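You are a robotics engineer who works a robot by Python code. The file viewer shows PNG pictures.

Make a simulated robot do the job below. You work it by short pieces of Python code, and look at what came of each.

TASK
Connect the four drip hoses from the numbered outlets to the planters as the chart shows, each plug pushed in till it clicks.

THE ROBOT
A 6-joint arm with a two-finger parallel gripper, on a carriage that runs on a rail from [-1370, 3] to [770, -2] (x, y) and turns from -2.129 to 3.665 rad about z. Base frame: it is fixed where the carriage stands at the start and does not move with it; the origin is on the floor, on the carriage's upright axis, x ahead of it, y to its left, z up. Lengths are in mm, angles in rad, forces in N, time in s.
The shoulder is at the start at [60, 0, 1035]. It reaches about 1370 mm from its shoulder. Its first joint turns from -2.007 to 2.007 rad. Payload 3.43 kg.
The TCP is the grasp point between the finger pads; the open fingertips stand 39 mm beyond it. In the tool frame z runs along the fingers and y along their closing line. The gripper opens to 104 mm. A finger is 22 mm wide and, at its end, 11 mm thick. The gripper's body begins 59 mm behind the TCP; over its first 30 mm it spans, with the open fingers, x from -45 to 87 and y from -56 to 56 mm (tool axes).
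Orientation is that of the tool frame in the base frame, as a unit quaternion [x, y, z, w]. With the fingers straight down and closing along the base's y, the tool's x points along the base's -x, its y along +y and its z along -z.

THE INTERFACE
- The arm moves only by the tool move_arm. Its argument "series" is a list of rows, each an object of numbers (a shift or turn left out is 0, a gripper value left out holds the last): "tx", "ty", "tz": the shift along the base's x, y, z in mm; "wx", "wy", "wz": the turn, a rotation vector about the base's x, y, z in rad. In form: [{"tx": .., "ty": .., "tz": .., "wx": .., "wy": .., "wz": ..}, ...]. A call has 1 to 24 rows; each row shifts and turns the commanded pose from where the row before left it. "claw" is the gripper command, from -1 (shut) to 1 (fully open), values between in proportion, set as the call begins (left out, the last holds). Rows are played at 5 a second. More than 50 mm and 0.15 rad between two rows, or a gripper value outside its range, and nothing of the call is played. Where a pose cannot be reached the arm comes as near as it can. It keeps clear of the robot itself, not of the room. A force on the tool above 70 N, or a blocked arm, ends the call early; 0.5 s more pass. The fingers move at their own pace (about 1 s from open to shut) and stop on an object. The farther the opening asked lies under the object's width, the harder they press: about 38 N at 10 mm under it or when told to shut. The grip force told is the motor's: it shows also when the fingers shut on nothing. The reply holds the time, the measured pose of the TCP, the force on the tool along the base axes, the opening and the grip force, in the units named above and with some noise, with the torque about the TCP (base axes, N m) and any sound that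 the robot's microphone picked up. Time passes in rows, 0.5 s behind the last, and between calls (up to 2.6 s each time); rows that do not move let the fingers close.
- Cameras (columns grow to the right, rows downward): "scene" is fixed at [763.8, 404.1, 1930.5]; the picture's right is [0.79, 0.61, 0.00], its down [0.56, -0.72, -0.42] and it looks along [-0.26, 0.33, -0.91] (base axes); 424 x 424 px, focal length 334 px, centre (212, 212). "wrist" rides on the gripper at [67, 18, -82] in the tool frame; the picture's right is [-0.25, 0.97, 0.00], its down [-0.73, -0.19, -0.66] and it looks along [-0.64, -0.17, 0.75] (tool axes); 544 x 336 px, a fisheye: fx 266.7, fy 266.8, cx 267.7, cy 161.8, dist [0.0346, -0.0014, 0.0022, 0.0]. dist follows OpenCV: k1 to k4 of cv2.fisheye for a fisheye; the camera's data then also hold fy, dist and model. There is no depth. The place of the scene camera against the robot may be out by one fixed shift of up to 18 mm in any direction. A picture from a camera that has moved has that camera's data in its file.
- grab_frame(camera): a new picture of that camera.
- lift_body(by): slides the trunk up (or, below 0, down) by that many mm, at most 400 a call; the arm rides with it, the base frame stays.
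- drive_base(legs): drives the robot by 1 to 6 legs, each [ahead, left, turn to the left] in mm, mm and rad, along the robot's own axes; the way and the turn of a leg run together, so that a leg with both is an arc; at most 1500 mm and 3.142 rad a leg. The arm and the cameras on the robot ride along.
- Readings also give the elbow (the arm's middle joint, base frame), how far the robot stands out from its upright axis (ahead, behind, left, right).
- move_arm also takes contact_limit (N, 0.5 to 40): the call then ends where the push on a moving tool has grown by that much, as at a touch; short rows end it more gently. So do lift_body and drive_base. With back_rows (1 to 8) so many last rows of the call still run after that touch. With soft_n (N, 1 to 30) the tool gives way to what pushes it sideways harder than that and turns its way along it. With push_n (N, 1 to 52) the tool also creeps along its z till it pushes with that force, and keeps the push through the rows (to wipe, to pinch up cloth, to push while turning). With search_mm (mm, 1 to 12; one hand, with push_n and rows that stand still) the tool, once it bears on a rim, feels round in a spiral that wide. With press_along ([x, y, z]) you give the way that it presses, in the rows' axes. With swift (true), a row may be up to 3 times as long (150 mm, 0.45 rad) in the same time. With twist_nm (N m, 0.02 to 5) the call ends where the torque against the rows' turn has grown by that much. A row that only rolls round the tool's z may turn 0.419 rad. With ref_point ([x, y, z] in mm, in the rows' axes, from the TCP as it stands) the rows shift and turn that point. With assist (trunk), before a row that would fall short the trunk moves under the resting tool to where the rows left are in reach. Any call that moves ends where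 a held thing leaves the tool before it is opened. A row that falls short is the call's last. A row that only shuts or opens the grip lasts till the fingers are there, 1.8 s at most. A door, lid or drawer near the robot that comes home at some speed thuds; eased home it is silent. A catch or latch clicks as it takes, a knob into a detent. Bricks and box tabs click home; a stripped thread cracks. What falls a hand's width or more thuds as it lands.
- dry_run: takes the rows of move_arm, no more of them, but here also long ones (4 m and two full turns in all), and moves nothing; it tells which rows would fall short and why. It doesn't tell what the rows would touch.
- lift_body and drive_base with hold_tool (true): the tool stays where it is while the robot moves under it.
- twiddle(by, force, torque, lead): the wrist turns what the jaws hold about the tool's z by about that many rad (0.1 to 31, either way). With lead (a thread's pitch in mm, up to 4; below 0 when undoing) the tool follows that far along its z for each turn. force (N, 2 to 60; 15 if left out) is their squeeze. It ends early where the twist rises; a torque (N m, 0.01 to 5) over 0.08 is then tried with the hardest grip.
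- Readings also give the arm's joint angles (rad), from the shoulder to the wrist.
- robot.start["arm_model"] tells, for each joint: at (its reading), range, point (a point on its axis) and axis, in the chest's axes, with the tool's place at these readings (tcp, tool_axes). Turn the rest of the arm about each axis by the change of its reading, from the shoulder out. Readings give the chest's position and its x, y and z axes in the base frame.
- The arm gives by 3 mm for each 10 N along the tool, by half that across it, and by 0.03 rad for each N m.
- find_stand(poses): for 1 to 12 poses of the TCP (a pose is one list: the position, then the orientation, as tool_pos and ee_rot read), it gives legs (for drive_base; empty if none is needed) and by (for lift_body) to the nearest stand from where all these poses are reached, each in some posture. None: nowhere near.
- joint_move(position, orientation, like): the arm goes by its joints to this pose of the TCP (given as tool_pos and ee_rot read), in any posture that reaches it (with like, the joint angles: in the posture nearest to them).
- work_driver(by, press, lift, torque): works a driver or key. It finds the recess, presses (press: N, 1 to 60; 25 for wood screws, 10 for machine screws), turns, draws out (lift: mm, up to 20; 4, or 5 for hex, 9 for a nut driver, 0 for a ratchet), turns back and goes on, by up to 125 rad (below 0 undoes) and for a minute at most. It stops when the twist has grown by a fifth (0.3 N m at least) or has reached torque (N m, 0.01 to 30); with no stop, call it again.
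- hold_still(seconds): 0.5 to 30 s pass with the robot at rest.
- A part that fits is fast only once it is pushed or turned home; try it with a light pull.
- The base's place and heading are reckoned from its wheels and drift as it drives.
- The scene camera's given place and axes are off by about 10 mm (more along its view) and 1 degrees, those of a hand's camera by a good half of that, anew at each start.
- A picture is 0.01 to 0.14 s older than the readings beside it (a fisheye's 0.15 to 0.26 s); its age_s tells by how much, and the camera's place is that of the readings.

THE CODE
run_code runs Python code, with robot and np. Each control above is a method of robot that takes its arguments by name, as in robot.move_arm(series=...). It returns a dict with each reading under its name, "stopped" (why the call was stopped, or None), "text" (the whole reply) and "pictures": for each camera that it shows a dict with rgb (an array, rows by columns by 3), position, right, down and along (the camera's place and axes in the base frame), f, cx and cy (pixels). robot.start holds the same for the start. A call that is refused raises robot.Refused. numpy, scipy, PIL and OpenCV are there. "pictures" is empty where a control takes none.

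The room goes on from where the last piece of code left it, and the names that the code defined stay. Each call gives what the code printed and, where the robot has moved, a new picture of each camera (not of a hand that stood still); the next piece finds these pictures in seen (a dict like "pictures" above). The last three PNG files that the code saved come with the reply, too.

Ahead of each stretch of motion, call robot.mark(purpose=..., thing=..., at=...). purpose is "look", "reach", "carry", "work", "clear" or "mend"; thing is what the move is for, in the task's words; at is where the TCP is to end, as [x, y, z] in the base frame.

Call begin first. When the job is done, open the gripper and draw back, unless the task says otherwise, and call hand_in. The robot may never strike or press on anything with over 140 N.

Request:
begin()

```text
The code runs in /workdir/runs/start0.
time_s: 0.0
tool_pos: [625.5, 198.7, 1085.8]
ee_rot: [0.0, 1.0, 0.0, -0.001]
contact_force: [-0.6, -0.4, -0.7]
moment: [-0.03, 0.01, 0.0]
width: 104.2
grip_force: 0.0
joint angles: [-0.339, 0.389, 0.0, 2.159, 0.0, 0.592, 0.339]
elbow: [346.7, 100.6, 1654.9]
trunk travel left (down, up): [-650.0, 340.0]
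robot x, y, heading: [-1.4, -1.6, -0.002]
stands out: [1000.0, 1600.0, 377.0, 247.0]
chest position: [-0.1, -0.3, 1034.4]
chest axes: [[1.0, 0.0, 0.0], [0.0, 1.0, 0.0], [0.0, 0.0, 1.0]]
at 0 s; pictures: scene, wrist
```

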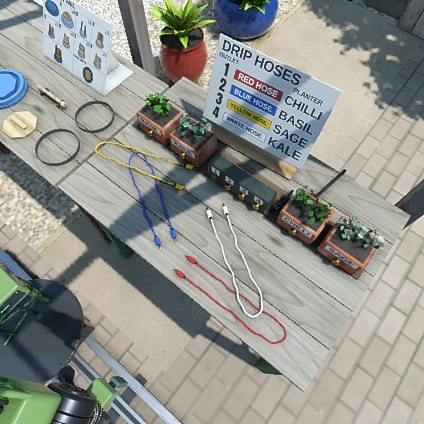

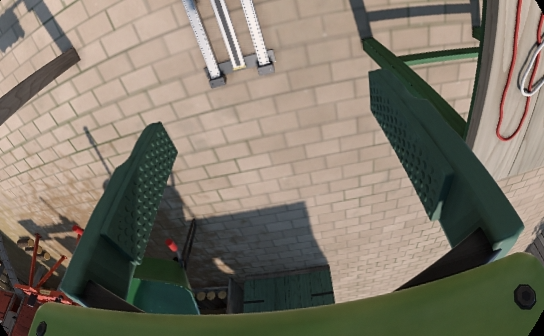

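```python
from PIL import Image
import cv2
for k,v in robot.start.items():
    if k!='pictures': print(k, v)
for c,p in robot.start['pictures'].items():
    print(c,{k:v for k,v in p.items() if k!='rgb'})
im=Image.fromarray(robot.start['pictures']['scene']['rgb'])
im.resize((1272,1272),Image.LANCZOS).save('s0.png')
im.crop((80,70,260,260)).resize((1260,1330),Image.LANCZOS).save('s1.png')
im.crop((160,140,400,360)).resize((1440,1320),Image.LANCZOS).save('s2.png')
```

```text
stopped None
text time_s: 0.0
tool_pos: [625.5, 198.7, 1085.8]
ee_rot: [0.0, 1.0, 0.0, -0.001]
contact_force: [-0.6, -0.4, -0.7]
moment: [-0.03, 0.01, 0.0]
width: 104.2
grip_force: 0.0
joint angles: [-0.339, 0.389, 0.0, 2.159, 0.0, 0.592, 0.339]
elbow: [346.7, 100.6, 1654.9]
trunk travel left (down, up): [-650.0, 340.0]
robot x, y, heading: [-1.4, -1.6, -0.002]
stands out: [1000.0, 1600.0, 377.0, 247.0]
chest position: [-0.1, -0.3, 1034.4]
chest axes: [[1.0, 0.0, 0.0], [0.0, 1.0, 0.0], [0.0, 0.0, 1.0]]
time_s 0.0
tool_pos [625.5, 198.7, 1085.8]
ee_rot [0.0, 1.0, 0.0, -0.001]
contact_force [-0.6, -0.4, -0.7]
moment [-0.03, 0.01, 0.0]
width 104.2
grip_force 0.0
joint angles [-0.339, 0.389, 0.0, 2.159, 0.0, 0.592, 0.339]
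elbow [346.7, 100.6, 1654.9]
trunk travel left (down, up) [-650.0, 340.0]
robot x, y, heading [-1.4, -1.6, -0.002]
stands out [1000.0, 1600.0, 377.0, 247.0]
chest position [-0.1, -0.3, 1034.4]
chest axes [[1.0, 0.0, 0.0], [0.0, 1.0, 0.0], [0.0, 0.0, 1.0]]
arm_model {'at': [-0.33807, 0.38956, 0.0, 2.15967, 0.0, 0.59219, 0.33807], 'range': [[-1.95477, 1.95477], [-0.31416, 2.70526], [0.0, 0.0], [0.03491, 2.56563], [-2.86234, 2.86234], [-2.00713, 2.00713], [-3.00197, 3.00197]], 'point': [[60.0, 0.0, -100.0], [60.0, 0.0, 0.0], [134.2, 26.1, 191.5], [347.7, 101.2, 620.7], [461.5, 141.2, 524.5], [626.3, 199.1, 265.0], [626.3, 199.1, 195.0]], 'axis': [[0.0, 0.0, -1.0], [-0.3317, 0.9434, 0.0], [0.0, 0.0, 0.0], [-0.3317, 0.9434, 0.0], [0.5267, 0.1852, -0.8296], [-0.3317, 0.9434, 0.0], [0.0001, 0.0, -1.0]], 'slides': [False, False, False, False, False, False, False], 'tcp': [626.3, 199.1, 50.5], 'tool_axes': [[-1.0, -0.0001, -0.0001], [-0.0001, 1.0, 0.0], [0.0001, 0.0, -1.0]]}
scene {'position': array([ 763.8,  404.1, 1930.5]), 'right': array([0.7896, 0.6136, 0.    ]), 'down': array([ 0.5558, -0.7152, -0.4237]), 'along': array([-0.26  ,  0.3345, -0.9058]), 'f': 333.6, 'cx': 212.0, 'cy': 212.0, 'age_s': 0.114}
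wrist {'position': array([ 559.8,  217.1, 1166.5]), 'right': array([0.253 , 0.9675, 0.0015]), 'down': array([ 0.7287, -0.1916,  0.6575]), 'along': array([ 0.6363, -0.1652, -0.7535]), 'f': 266.7, 'cx': 267.7, 'cy': 161.8, 'fy': 266.8, 'dist': array([ 0.0346, -0.0014,  0.0022,  0.    ]), 'model': 'fisheye', 'age_s': 0.173}
at 0 s; pictures: s0.png, s1.png, s2.png
```

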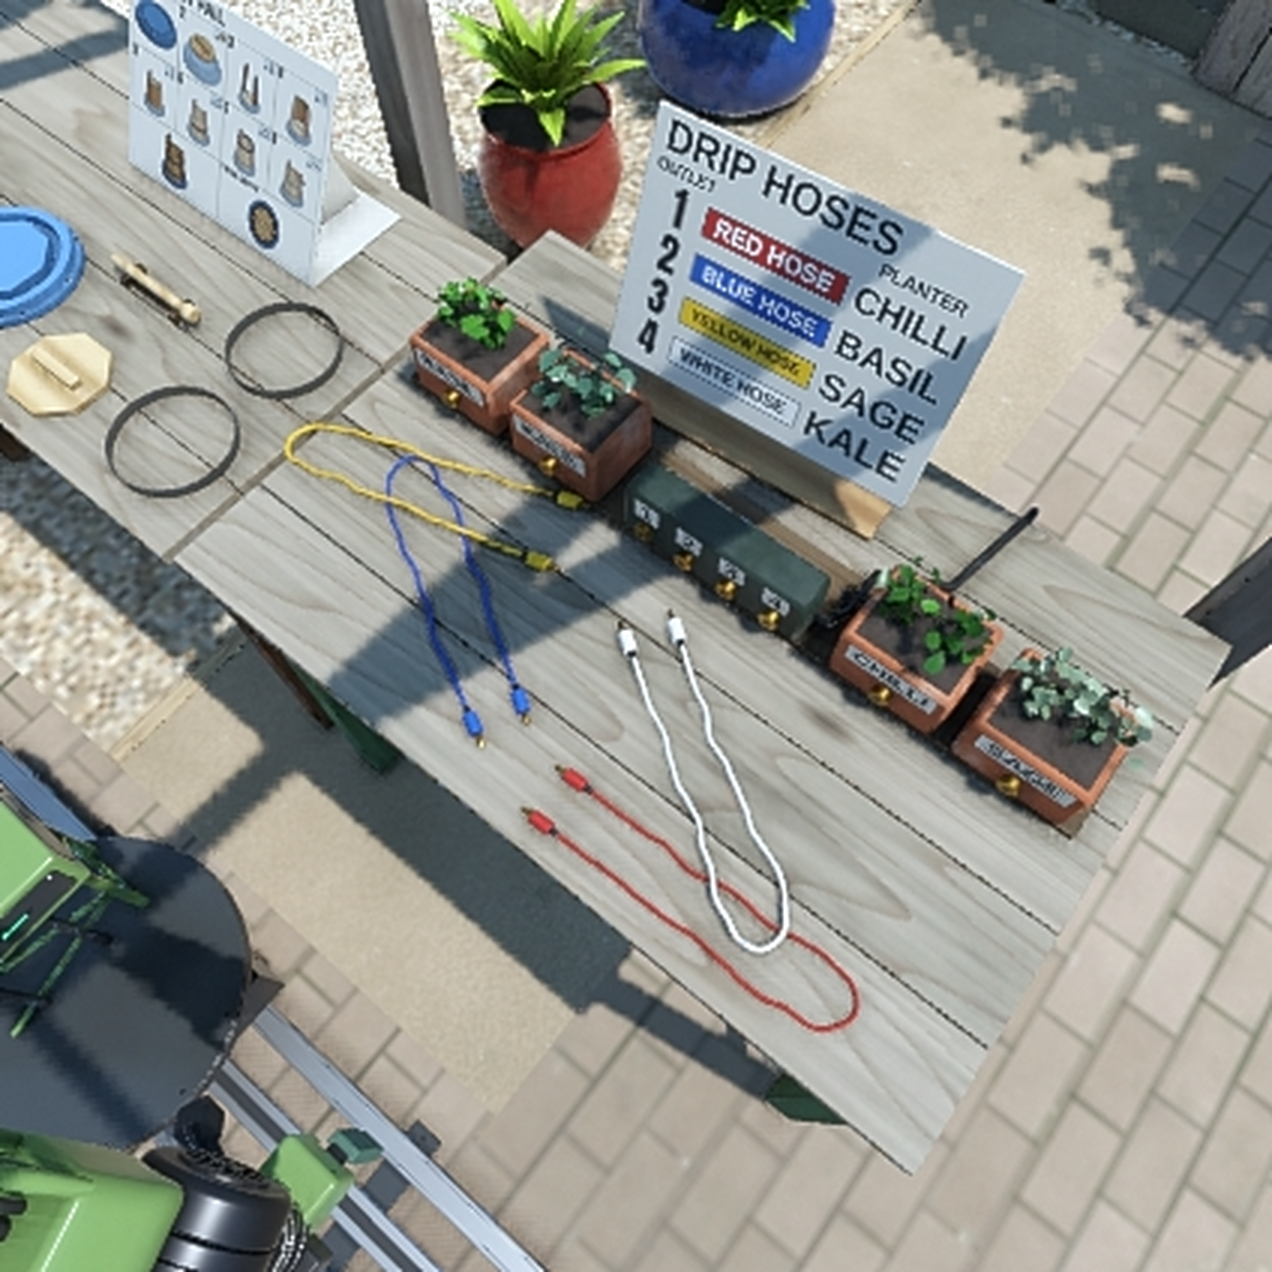

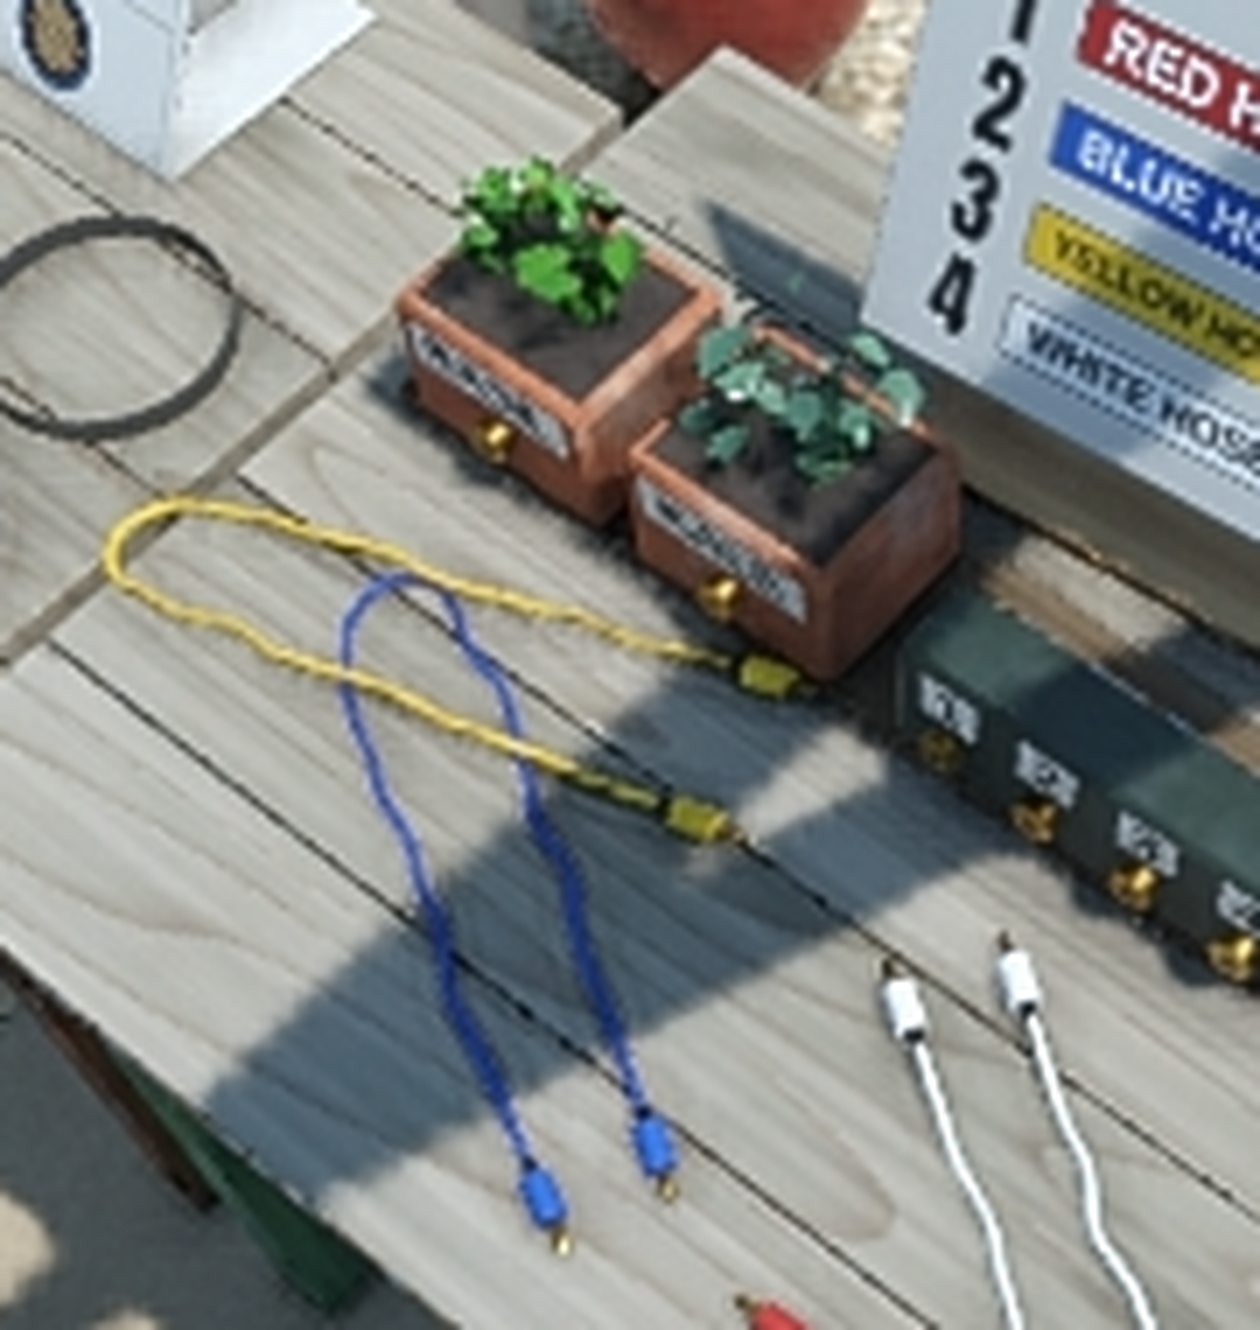

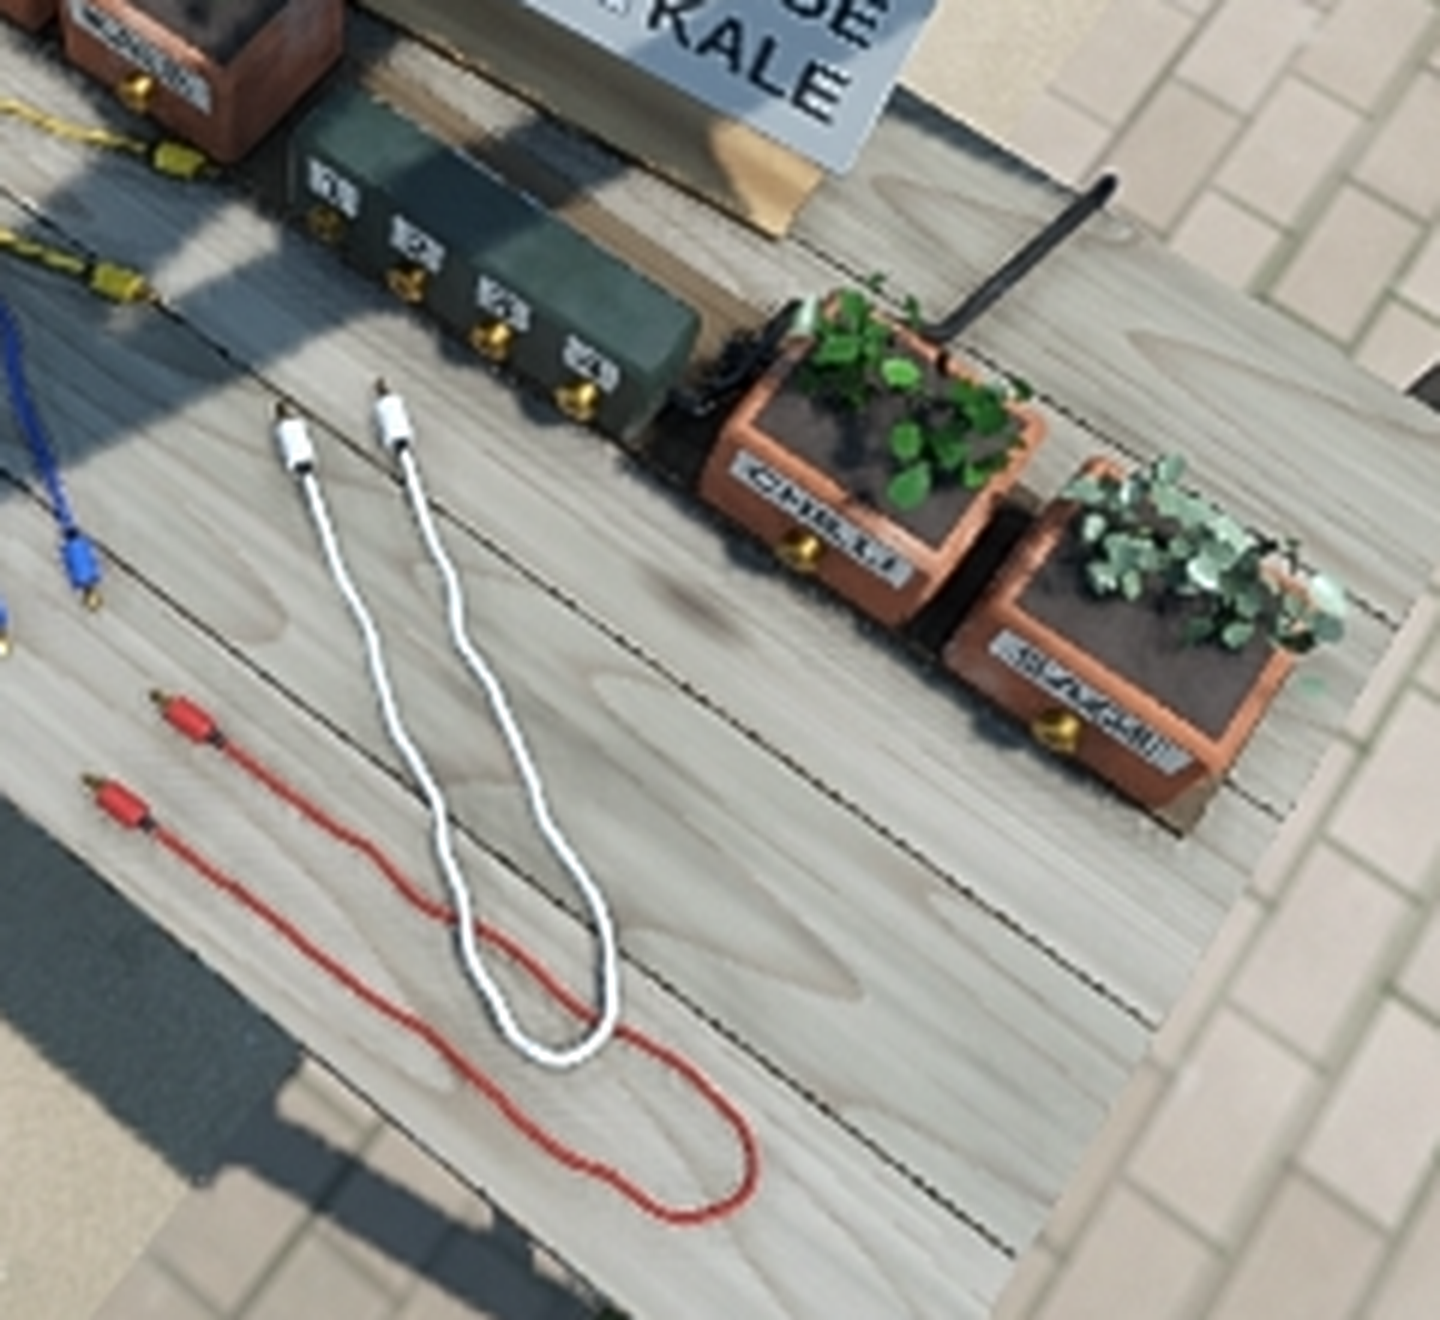

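```python
from scipy.spatial.transform import Rotation as Rot
def cam_R(p): return np.stack([p['right'],p['down'],p['along']],1)
def ray(p,u,v):
    if p.get('model')=='fisheye':
        x=(u-p['cx'])/p['f']; y=(v-p['cy'])/p['fy']
        td=np.hypot(x,y); k=p['dist']; t=td
        for _ in range(20):
            t=td/(1+k[0]*t**2+k[1]*t**4+k[2]*t**6+k[3]*t**8)
        s=np.sin(t)/max(td,1e-9)
        d=np.array([x*s,y*s,np.cos(t)])
    else:
        d=np.array([(u-p['cx'])/p['f'],(v-p['cy'])/p['f'],1.]); d/=np.linalg.norm(d)
    return cam_R(p)@d
def proj(p,X):
    X=np.atleast_2d(X).astype(float)
    c=(X-p['position'])@cam_R(p)
    if p.get('model')=='fisheye':
        r=np.hypot(c[:,0],c[:,1]); t=np.arctan2(r,c[:,2]); k=p['dist']
        td=t*(1+k[0]*t**2+k[1]*t**4+k[2]*t**6+k[3]*t**8)
        s=td/np.maximum(r,1e-9)
        return np.stack([p['cx']+p['f']*c[:,0]*s,p['cy']+p['fy']*c[:,1]*s],1)
    return np.stack([p['cx']+p['f']*c[:,0]/c[:,2],p['cy']+p['f']*c[:,1]/c[:,2]],1)
def onplane(p,u,v,z,ax=2):
    d=ray(p,u,v); t=(z-p['position'][ax])/d[ax]; return p['position']+t*d
def tri(obs):
    A=np.zeros((3,3));b=np.zeros(3)
    for p,u,v in obs:
        d=ray(p,u,v);M=np.eye(3)-np.outer(d,d);A+=M;b+=M@p['position']
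    X=np.linalg.solve(A,b)
    return X,[np.round(proj(p,X)[0]-[u,v],1) for p,u,v in obs]
def grabavg(cam,n=6):
    ps=[robot.grab_frame(camera=cam)['pictures'][cam] for _ in range(n)]
    p=dict(ps[-1]); p['rgb']=np.mean([q['rgb'].astype(float) for q in ps],0).round().astype(np.uint8)
    for k in ['position','right','down','along']: p[k]=np.mean([q[k] for q in ps],0)
    return p
def crop(p,box,s,name,grid=10,pts=None):
    x0,y0,x1,y1=box
    M=np.array([[s,0,-x0*s],[0,s,-y0*s]],float)   # pixel centre (x0,y0) -> (0,0)
    im=cv2.warpAffine(p['rgb'],M,(int((x1-x0)*s),int((y1-y0)*s)),flags=cv2.INTER_CUBIC)
    if grid:
        for x in range(int(np.ceil(x0/grid))*grid,int(x1),grid):
            cv2.line(im,(int((x-x0)*s),0),(int((x-x0)*s),8),(255,255,0),1); cv2.putText(im,str(x),(int((x-x0)*s)-10,20),0,0.4,(255,255,0),1)
        for y in range(int(np.ceil(y0/grid))*grid,int(y1),grid):
            cv2.line(im,(0,int((y-y0)*s)),(8,int((y-y0)*s)),(255,255,0),1); cv2.putText(im,str(y),(10,int((y-y0)*s)+4),0,0.4,(255,255,0),1)
    if pts is not None:
        for u,v in pts:
            cv2.circle(im,(int(round((u-x0)*s)),int(round((v-y0)*s))),2,(255,0,255),-1)
    if name: Image.fromarray(im).save(name)
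    return im
S0=grabavg('scene',6); W0=grabavg('wrist',4)
crop(W0,(440,0,544,200),6,'w0.png')
crop(S0,(200,250,330,400),8,'s1.png')
crop(S0,(130,100,290,225),9,'s2.png')
print(robot.grab_frame(camera='scene')['text'])
```

```text
taken
at 0 s; pictures: w0.png, s1.png, s2.png
```

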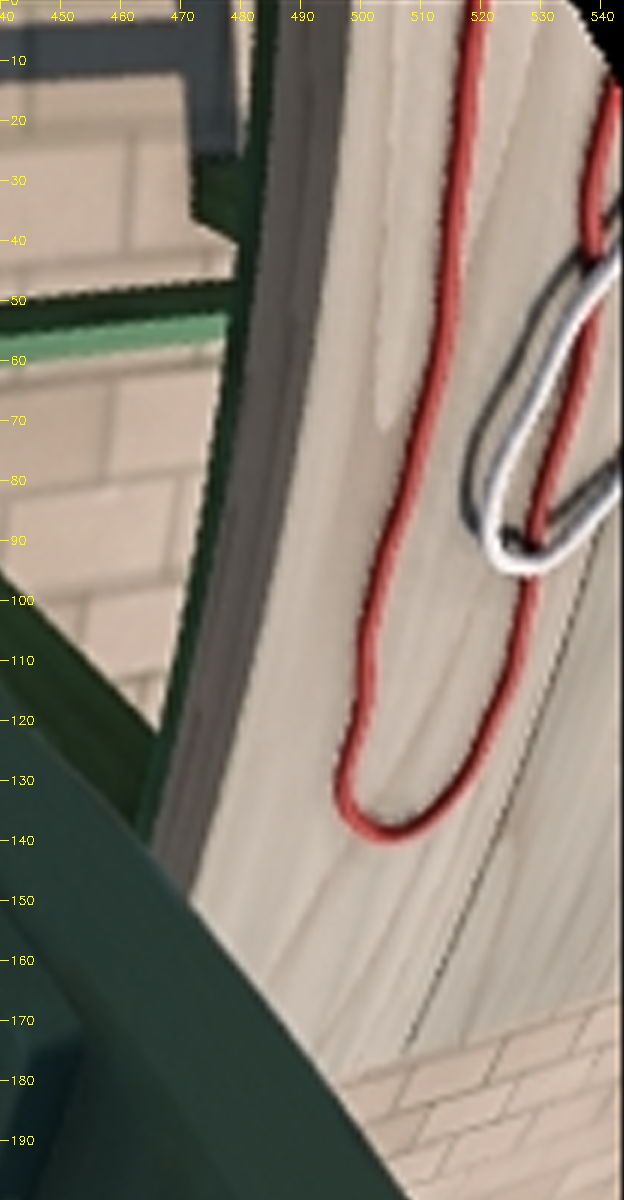

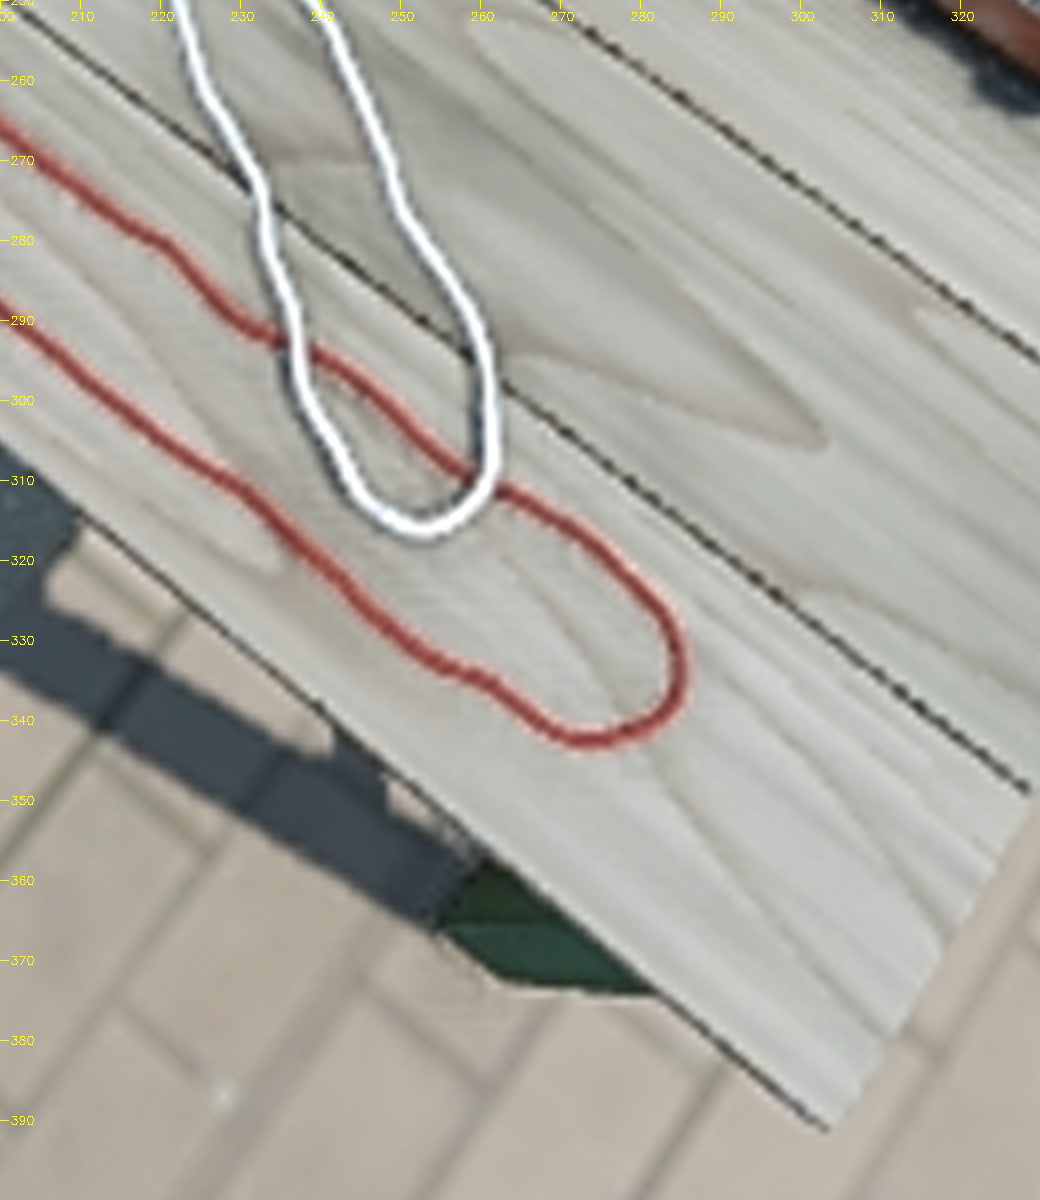

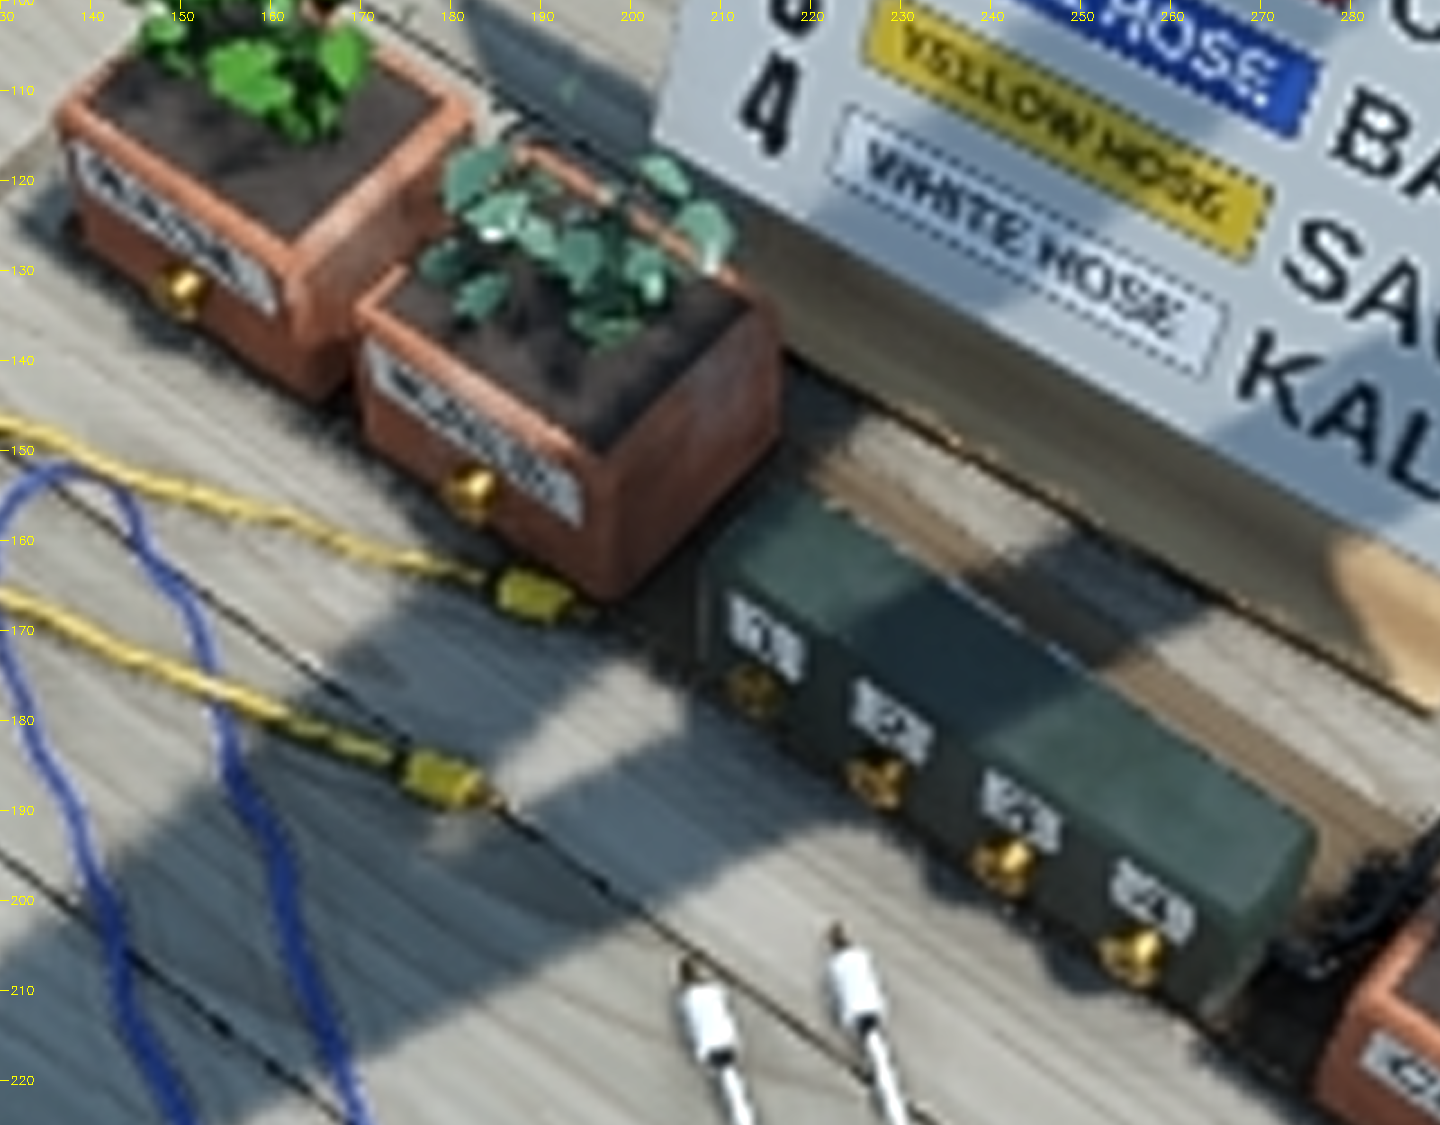

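```python
for a,b in [((237,293.3),(538.5,46.5)),((260,310),(528.3,93.5)),((328.8,348.8),(507,176.5))]:
    print(tri([(S0,*a),(W0,*b)]))
```

```text
(array([697.15598499, 622.69666353, 853.24321219]), [array([0.5, 1. ]), array([ 1.1, -1.7])])
(array([784.29674567, 624.45337194, 853.93192557]), [array([0.4, 1.1]), array([ 1.2, -1.5])])
(array([1009.12681378,  660.57363229,  847.92728194]), [array([0. , 0.2]), array([ 0.2, -0.1])])
at 0 s; pictures: none, as the robot has not moved
```

```python
ZT=848.
def topview(p,z,xr,yr,s,name,grid=50):
    xs=np.arange(xr[0],xr[1],1/s); ys=np.arange(yr[1],yr[0],-1/s)
    X,Y=np.meshgrid(xs,ys)
    uv=proj(p,np.stack([X.ravel(),Y.ravel(),np.full(X.size,z)],1)).astype(np.float32)
    im=cv2.remap(p['rgb'],uv[:,0].reshape(X.shape),uv[:,1].reshape(X.shape),cv2.INTER_CUBIC)
    if grid:
        for x in range(int(np.ceil(xr[0]/grid))*grid,int(xr[1]),grid):
            c=int((x-xr[0])*s); cv2.putText(im,str(x),(c-12,12),0,0.4,(255,255,0),1)
            for y in range(int(np.ceil(yr[0]/grid))*grid,int(yr[1]),grid):
                r=int((yr[1]-y)*s); cv2.drawMarker(im,(c,r),(0,255,255),cv2.MARKER_CROSS,5,1)
        for y in range(int(np.ceil(yr[0]/grid))*grid,int(yr[1]),grid):
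            r=int((yr[1]-y)*s); cv2.putText(im,str(y),(0,r+4),0,0.4,(255,255,0),1)
    if name: Image.fromarray(im).save(name)
    return im
topview(S0,ZT+5,(-150,1100),(450,1250),1.2,'top.png')
for n,uv in dict(basil=(150.3,132.5),kale=(182.7,154.6),o1=(213.7,177),o2=(227.3,186.6),o3=(241.7,196.3),o4=(256,206),chilli=(293,231),sage=(335.7,261.3)).items():
    print(n,[onplane(S0,*uv,ZT+h).round(0) for h in (30,45,60)])
```

```text
basil [array([ 60., 916., 878.]), array([ 70., 909., 893.]), array([ 80., 901., 908.])]
kale [array([227., 914., 878.]), array([234., 907., 893.]), array([242., 900., 908.])]
o1 [array([380., 908., 878.]), array([385., 901., 893.]), array([391., 894., 908.])]
o2 [array([443., 907., 878.]), array([448., 899., 893.]), array([452., 892., 908.])]
o3 [array([507., 906., 878.]), array([511., 899., 893.]), array([515., 892., 908.])]
o4 [array([569., 906., 878.]), array([572., 899., 893.]), array([575., 892., 908.])]
chilli [array([722., 905., 878.]), array([723., 898., 893.]), array([724., 891., 908.])]
sage [array([889., 900., 878.]), array([887., 893., 893.]), array([885., 886., 908.])]
at 0 s; pictures: top.png
```

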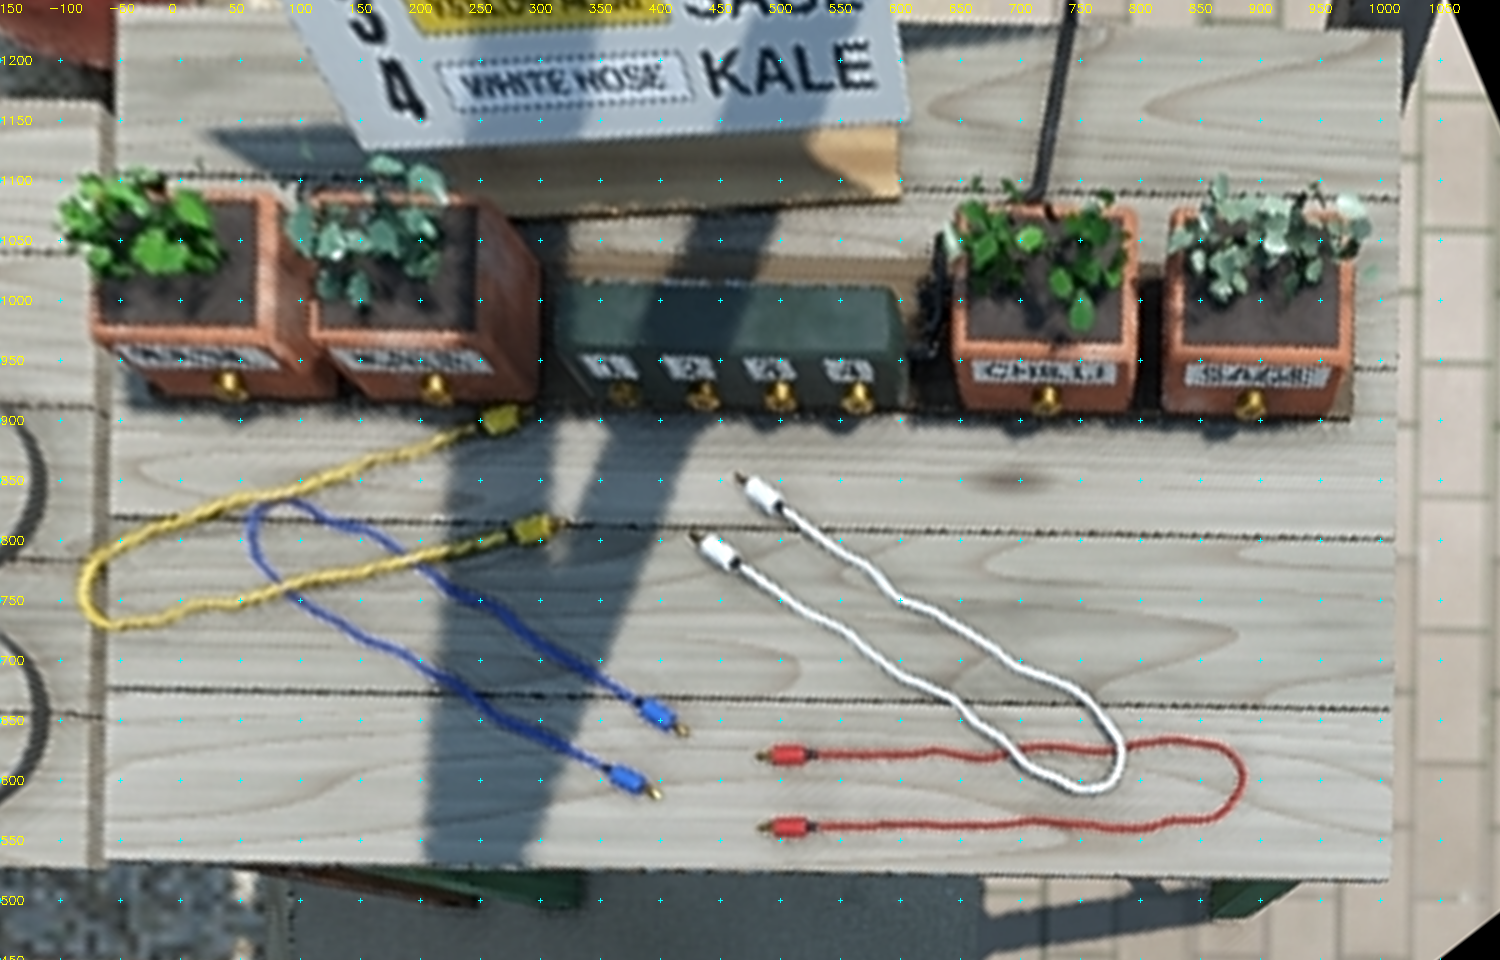

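```python
R0=Rot.from_quat([0,1,0,0])
def Rtool(psi_deg,tilt_deg=0):
    # psi: heading of the tool's -x; tilt>0: fingers point forward along the heading
    return Rot.from_euler('z',psi_deg,degrees=True)*Rot.from_euler('y',-tilt_deg,degrees=True)*R0
print(Rtool(90,15).as_matrix().round(2))
poses=[[70,880,930,*Rtool(90,15).as_quat()],[70,800,960,*Rtool(90,15).as_quat()],[887,880,930,*Rtool(90,15).as_quat()],[887,880,1020,*Rtool(90,0).as_quat()],[510,561,890,*Rtool(180,15).as_quat()],[372,602,890,*Rtool(-33,15).as_quat()],[268,901,890,*Rtool(20,15).as_quat()]]
print(robot.find_stand(poses=[list(map(float,p)) for p in poses])['text'])
crop(W0,(0,0,544,336),2.6,'w0.png',grid=20)
```

```text
[[-0.   -1.    0.  ]
 [-0.97  0.    0.26]
 [-0.26  0.   -0.97]]
legs: None
by: None
at 0 s; pictures: scene, wrist, w0.png
```

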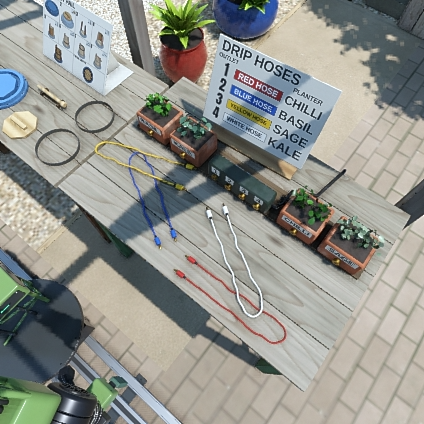

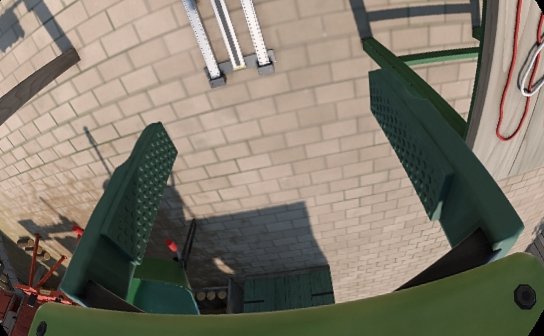

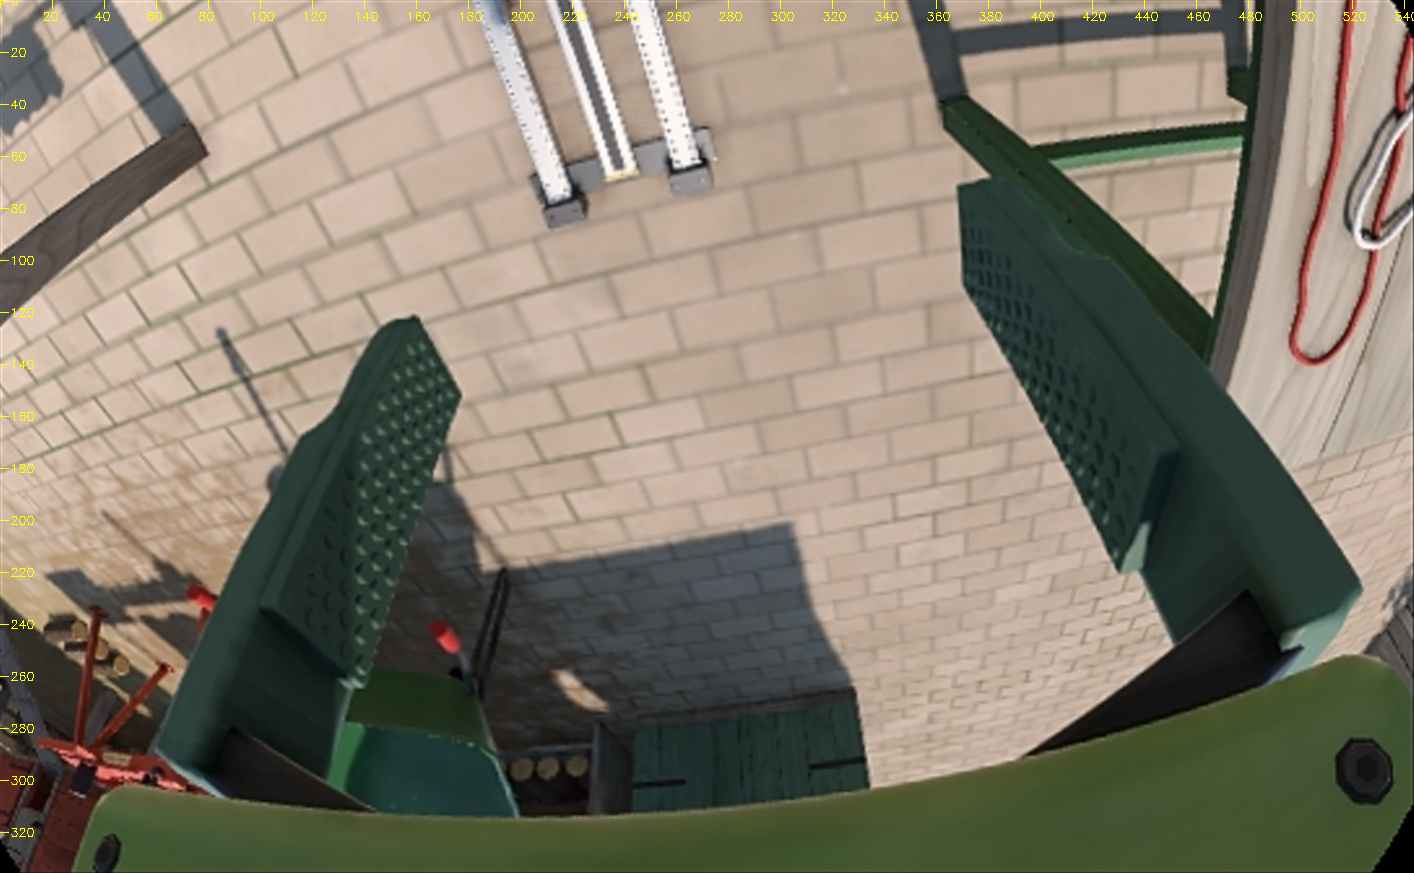

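```python
for p in poses:
    print(p[:3],robot.find_stand(poses=[list(map(float,p))])['text'].replace('\n',' '))
st=robot.start
Rw=Rot.from_quat(st['ee_rot']).as_matrix(); tp=np.array(st['tool_pos'])
def totool(p,tp,Rw):
    q=dict(p); q['position']=Rw.T@(p['position']-tp)
    for k in ['right','down','along']: q[k]=Rw.T@p[k]
    return q
WT=totool(W0,tp,Rw); print({k:v for k,v in WT.items() if k!='rgb'})
for uv in [(159.5,121.5),(177.5,152),(101,233),(136,265)]: print(onplane(WT,*uv,-52,1).round(1))
for uv in [(368.5,71.5),(370.5,109),(445,174),(431,220)]: print(onplane(WT,*uv,52,1).round(1))
```

```text
[70, 880, 930] legs: [] by: 0.0
[70, 800, 960] legs: [] by: 0.0
[887, 880, 930] legs: [[527.3, -1.3, 0.0]] by: 0.0
[887, 880, 1020] legs: [[602.3, -1.4, 0.0]] by: 0.0
[510, 561, 890] legs: [[77.3, -0.2, 0.0], [0.0, 0.0, -0.262]] by: 0.0
[372, 602, 890] legs: [[77.3, -0.2, 0.0]] by: 0.0
[268, 901, 890] legs: [] by: 0.0
{'position': array([ 65.86126844,  18.4       , -80.56843873]), 'right': array([-0.25299649,  0.9675    , -0.002006  ]), 'down': array([-0.72738354, -0.1916    , -0.65895608]), 'along': array([-0.63780573, -0.1652    ,  0.75222589]), 'f': 266.7, 'cx': 267.7, 'cy': 161.8, 'fy': 266.8, 'dist': array([ 0.0346, -0.0014,  0.0022,  0.    ]), 'model': 'fisheye', 'age_s': 0.173}
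[ 13.1 -52.   29.2]
[ -8.  -52.   29.7]
[ 14.3 -52.  -39. ]
[ -6.6 -52.  -39.3]
[13.  52.  30.1]
[-7.3 52.  30. ]
[ 14.4  52.  -38.3]
[ -6.   52.  -38.4]
at 0 s; pictures: scene, wrist
```

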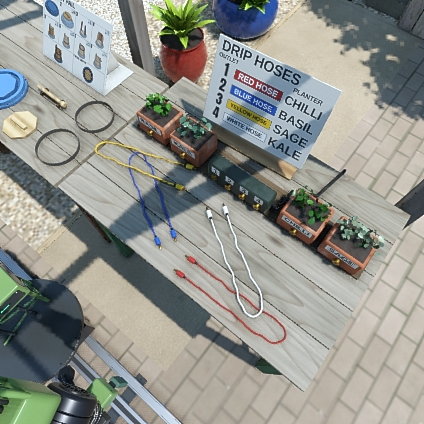

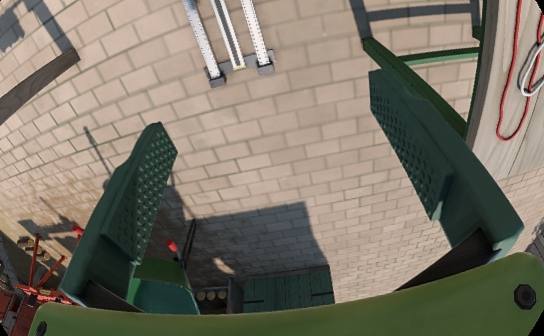

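```python
def rowto(p0,Ra,p1,Rb):
    d=np.array(p1,float)-np.array(p0,float); w=(Rb*Ra.inv()).as_rotvec()
    return dict(tx=float(d[0]),ty=float(d[1]),tz=float(d[2]),wx=float(w[0]),wy=float(w[1]),wz=float(w[2]))
Rs=Rot.from_quat(st['ee_rot'])
for tgt,psi,t in [((510,561,890),180,15),((510,561,890),180,0),((372,602,890),-33,15),((372,602,890),-33,0),((560,880,930),90,15),((560,880,930),90,0),((700,880,930),90,0),((486,839,890),143,15)]:
    mid=np.array([tgt[0],tgt[1],1050.])
    Rm=Rtool(psi/2,0)
    m2=(tp+mid)/2
    rows=[rowto(tp,Rs,m2,Rm),rowto(m2,Rm,mid,Rtool(psi,t)),rowto(mid,Rtool(psi,t),tgt,Rtool(psi,t))]
    print(tgt,psi,t,robot.dry_run(series=rows)['text'])
```

```text
(510, 561, 890) 180 15 would fall short: row 1, 2, 3 (row 1: the arm would meet the robot's body; short by 172.0 mm and 1.414 rad; no clear posture reaches the last pose from here; with assist the robot looks for a place from which the rows are in reach)
(510, 561, 890) 180 0 would fall short: row 1, 2, 3 (row 1: the arm would meet the robot's body; short by 172.0 mm and 1.414 rad; no clear posture reaches the last pose from here; with assist the robot looks for a place from which the rows are in reach)
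(372, 602, 890) -33 15 would fall short: row 1, 2, 3 (row 1: the arm would meet the robot's body; short by 219.0 mm and 0.262 rad; no clear posture reaches the last pose from here; it does with the tool turned by [0.209, -0.14, 0.07] rad about the base axes; with assist the robot looks for a place from which the rows are in reach)
(372, 602, 890) -33 0 would fall short: row 1, 2, 3 (row 1: the arm would meet the robot's body; short by 219.0 mm and 0.262 rad; no clear posture reaches the last pose from here; it does with the tool turned by [0.105, -0.506, 0.0] rad about the base axes; with assist the robot looks for a place from which the rows are in reach)
(560, 880, 930) 90 15 would fall short: row 1, 2, 3 (row 1: the arm would meet the robot's body; short by 323.0 mm and 0.75 rad; no clear posture reaches the last pose from here; with assist the robot looks for a place from which the rows are in reach)
(560, 880, 930) 90 0 would fall short: row 1, 2, 3 (row 1: the arm would meet the robot's body; short by 323.0 mm and 0.75 rad; no clear posture reaches the last pose from here; with assist the robot looks for a place from which the rows are in reach)
(700, 880, 930) 90 0 would fall short: row 1, 2, 3 (row 1: the arm would meet the robot's body; short by 322.0 mm and 0.75 rad; no clear posture reaches the last pose from here; with assist the robot looks for a place from which the rows are in reach)
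(486, 839, 890) 143 15 would fall short: row 1, 2, 3 (row 1: the arm would meet the robot's body; short by 308.0 mm and 1.187 rad; no clear posture reaches the last pose from here; with assist the robot looks for a place from which the rows are in reach)
at 0 s; pictures: scene, wrist
```

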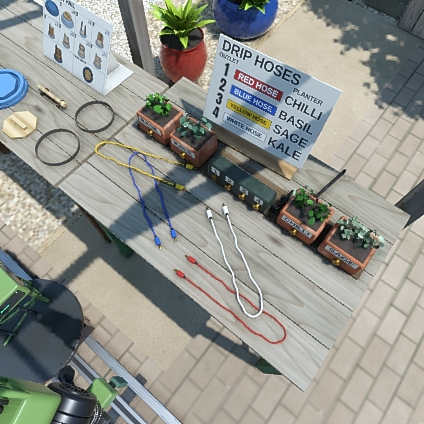

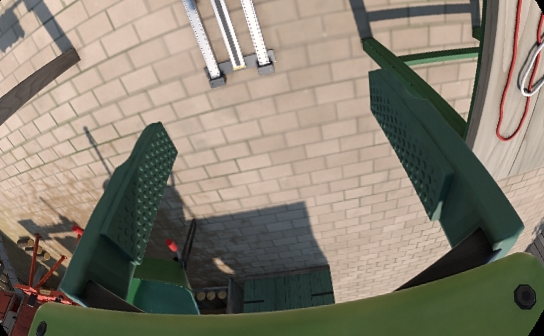

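```python
pts=np.array([[0,0,0],[0,0,300],[0,0,600],[0,0,935],[60,0,1035],[347,100,1655],[461,141,1559],[626,199,1300],[626,199,1086]])
print(proj(S0,pts).round(0))
crop(S0,(0,230,200,424),6,'s1.png',pts=proj(S0,pts))
for d in [(0,20,0),(0,50,0),(0,100,0),(0,200,0),(0,400,0),(-200,400,0),(0,-200,0),(200,0,0),(-200,0,0),(0,0,-200),(0,0,150),(200,300,0)]:
    print(d,robot.dry_run(series=[dict(tx=d[0],ty=d[1],tz=d[2])])['text'])
```

```text
[[  55.  338.]
 [  28.  332.]
 [ -12.  325.]
 [ -82.  311.]
 [-100.  320.]
 [-460.  346.]
 [-196.  393.]
 [  67.  421.]
 [ 105.  407.]]
(0, 20, 0) every row is in reach
(0, 50, 0) would fall short: row 1 (row 1: the arm would meet the robot's body; short by 29.0 mm and 0.0 rad; no clear posture reaches the last pose from here; it does with the tool turned by [0.192, 0.192, 0.0] rad about the base axes; with assist the robot looks for a place from which the rows are in reach)
(0, 100, 0) would fall short: row 1 (row 1: the arm would meet the robot's body; short by 79.0 mm and 0.0 rad; no clear posture reaches the last pose from here; it does with the tool turned by [0.367, 0.367, 0.0] rad about the base axes; with assist the robot looks for a place from which the rows are in reach)
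(0, 200, 0) would fall short: row 1 (row 1: the arm would meet the robot's body; short by 179.0 mm and 0.0 rad; no clear posture reaches the last pose from here; with assist the robot looks for a place from which the rows are in reach)
(0, 400, 0) would fall short: row 1 (row 1: the arm would meet the robot's body; short by 379.0 mm and 0.0 rad; no clear posture reaches the last pose from here; with assist the robot looks for a place from which the rows are in reach)
(-200, 400, 0) would fall short: row 1 (row 1: the arm would meet the robot's body; short by 429.0 mm and 0.0 rad; no clear posture reaches the last pose from here; with assist the robot looks for a place from which the rows are in reach)
(0, -200, 0) every row is in reach
(200, 0, 0) every row is in reach
(-200, 0, 0) would fall short: row 1 (row 1: the arm would meet the robot's body; short by 147.0 mm and 0.0 rad; no clear posture reaches the last pose from here; it does with the tool turned by [0.367, 0.367, 0.0] rad about the base axes; with assist the robot looks for a place from which the rows are in reach)
(0, 0, -200) every row is in reach
(0, 0, 150) every row is in reach
(200, 300, 0) would fall short: row 1 (row 1: the arm would meet the robot's body; short by 327.0 mm and 0.0 rad; no clear posture reaches the last pose from here; with assist the robot looks for a place from which the rows are in reach)
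at 0 s; pictures: scene, wrist, s1.png
```

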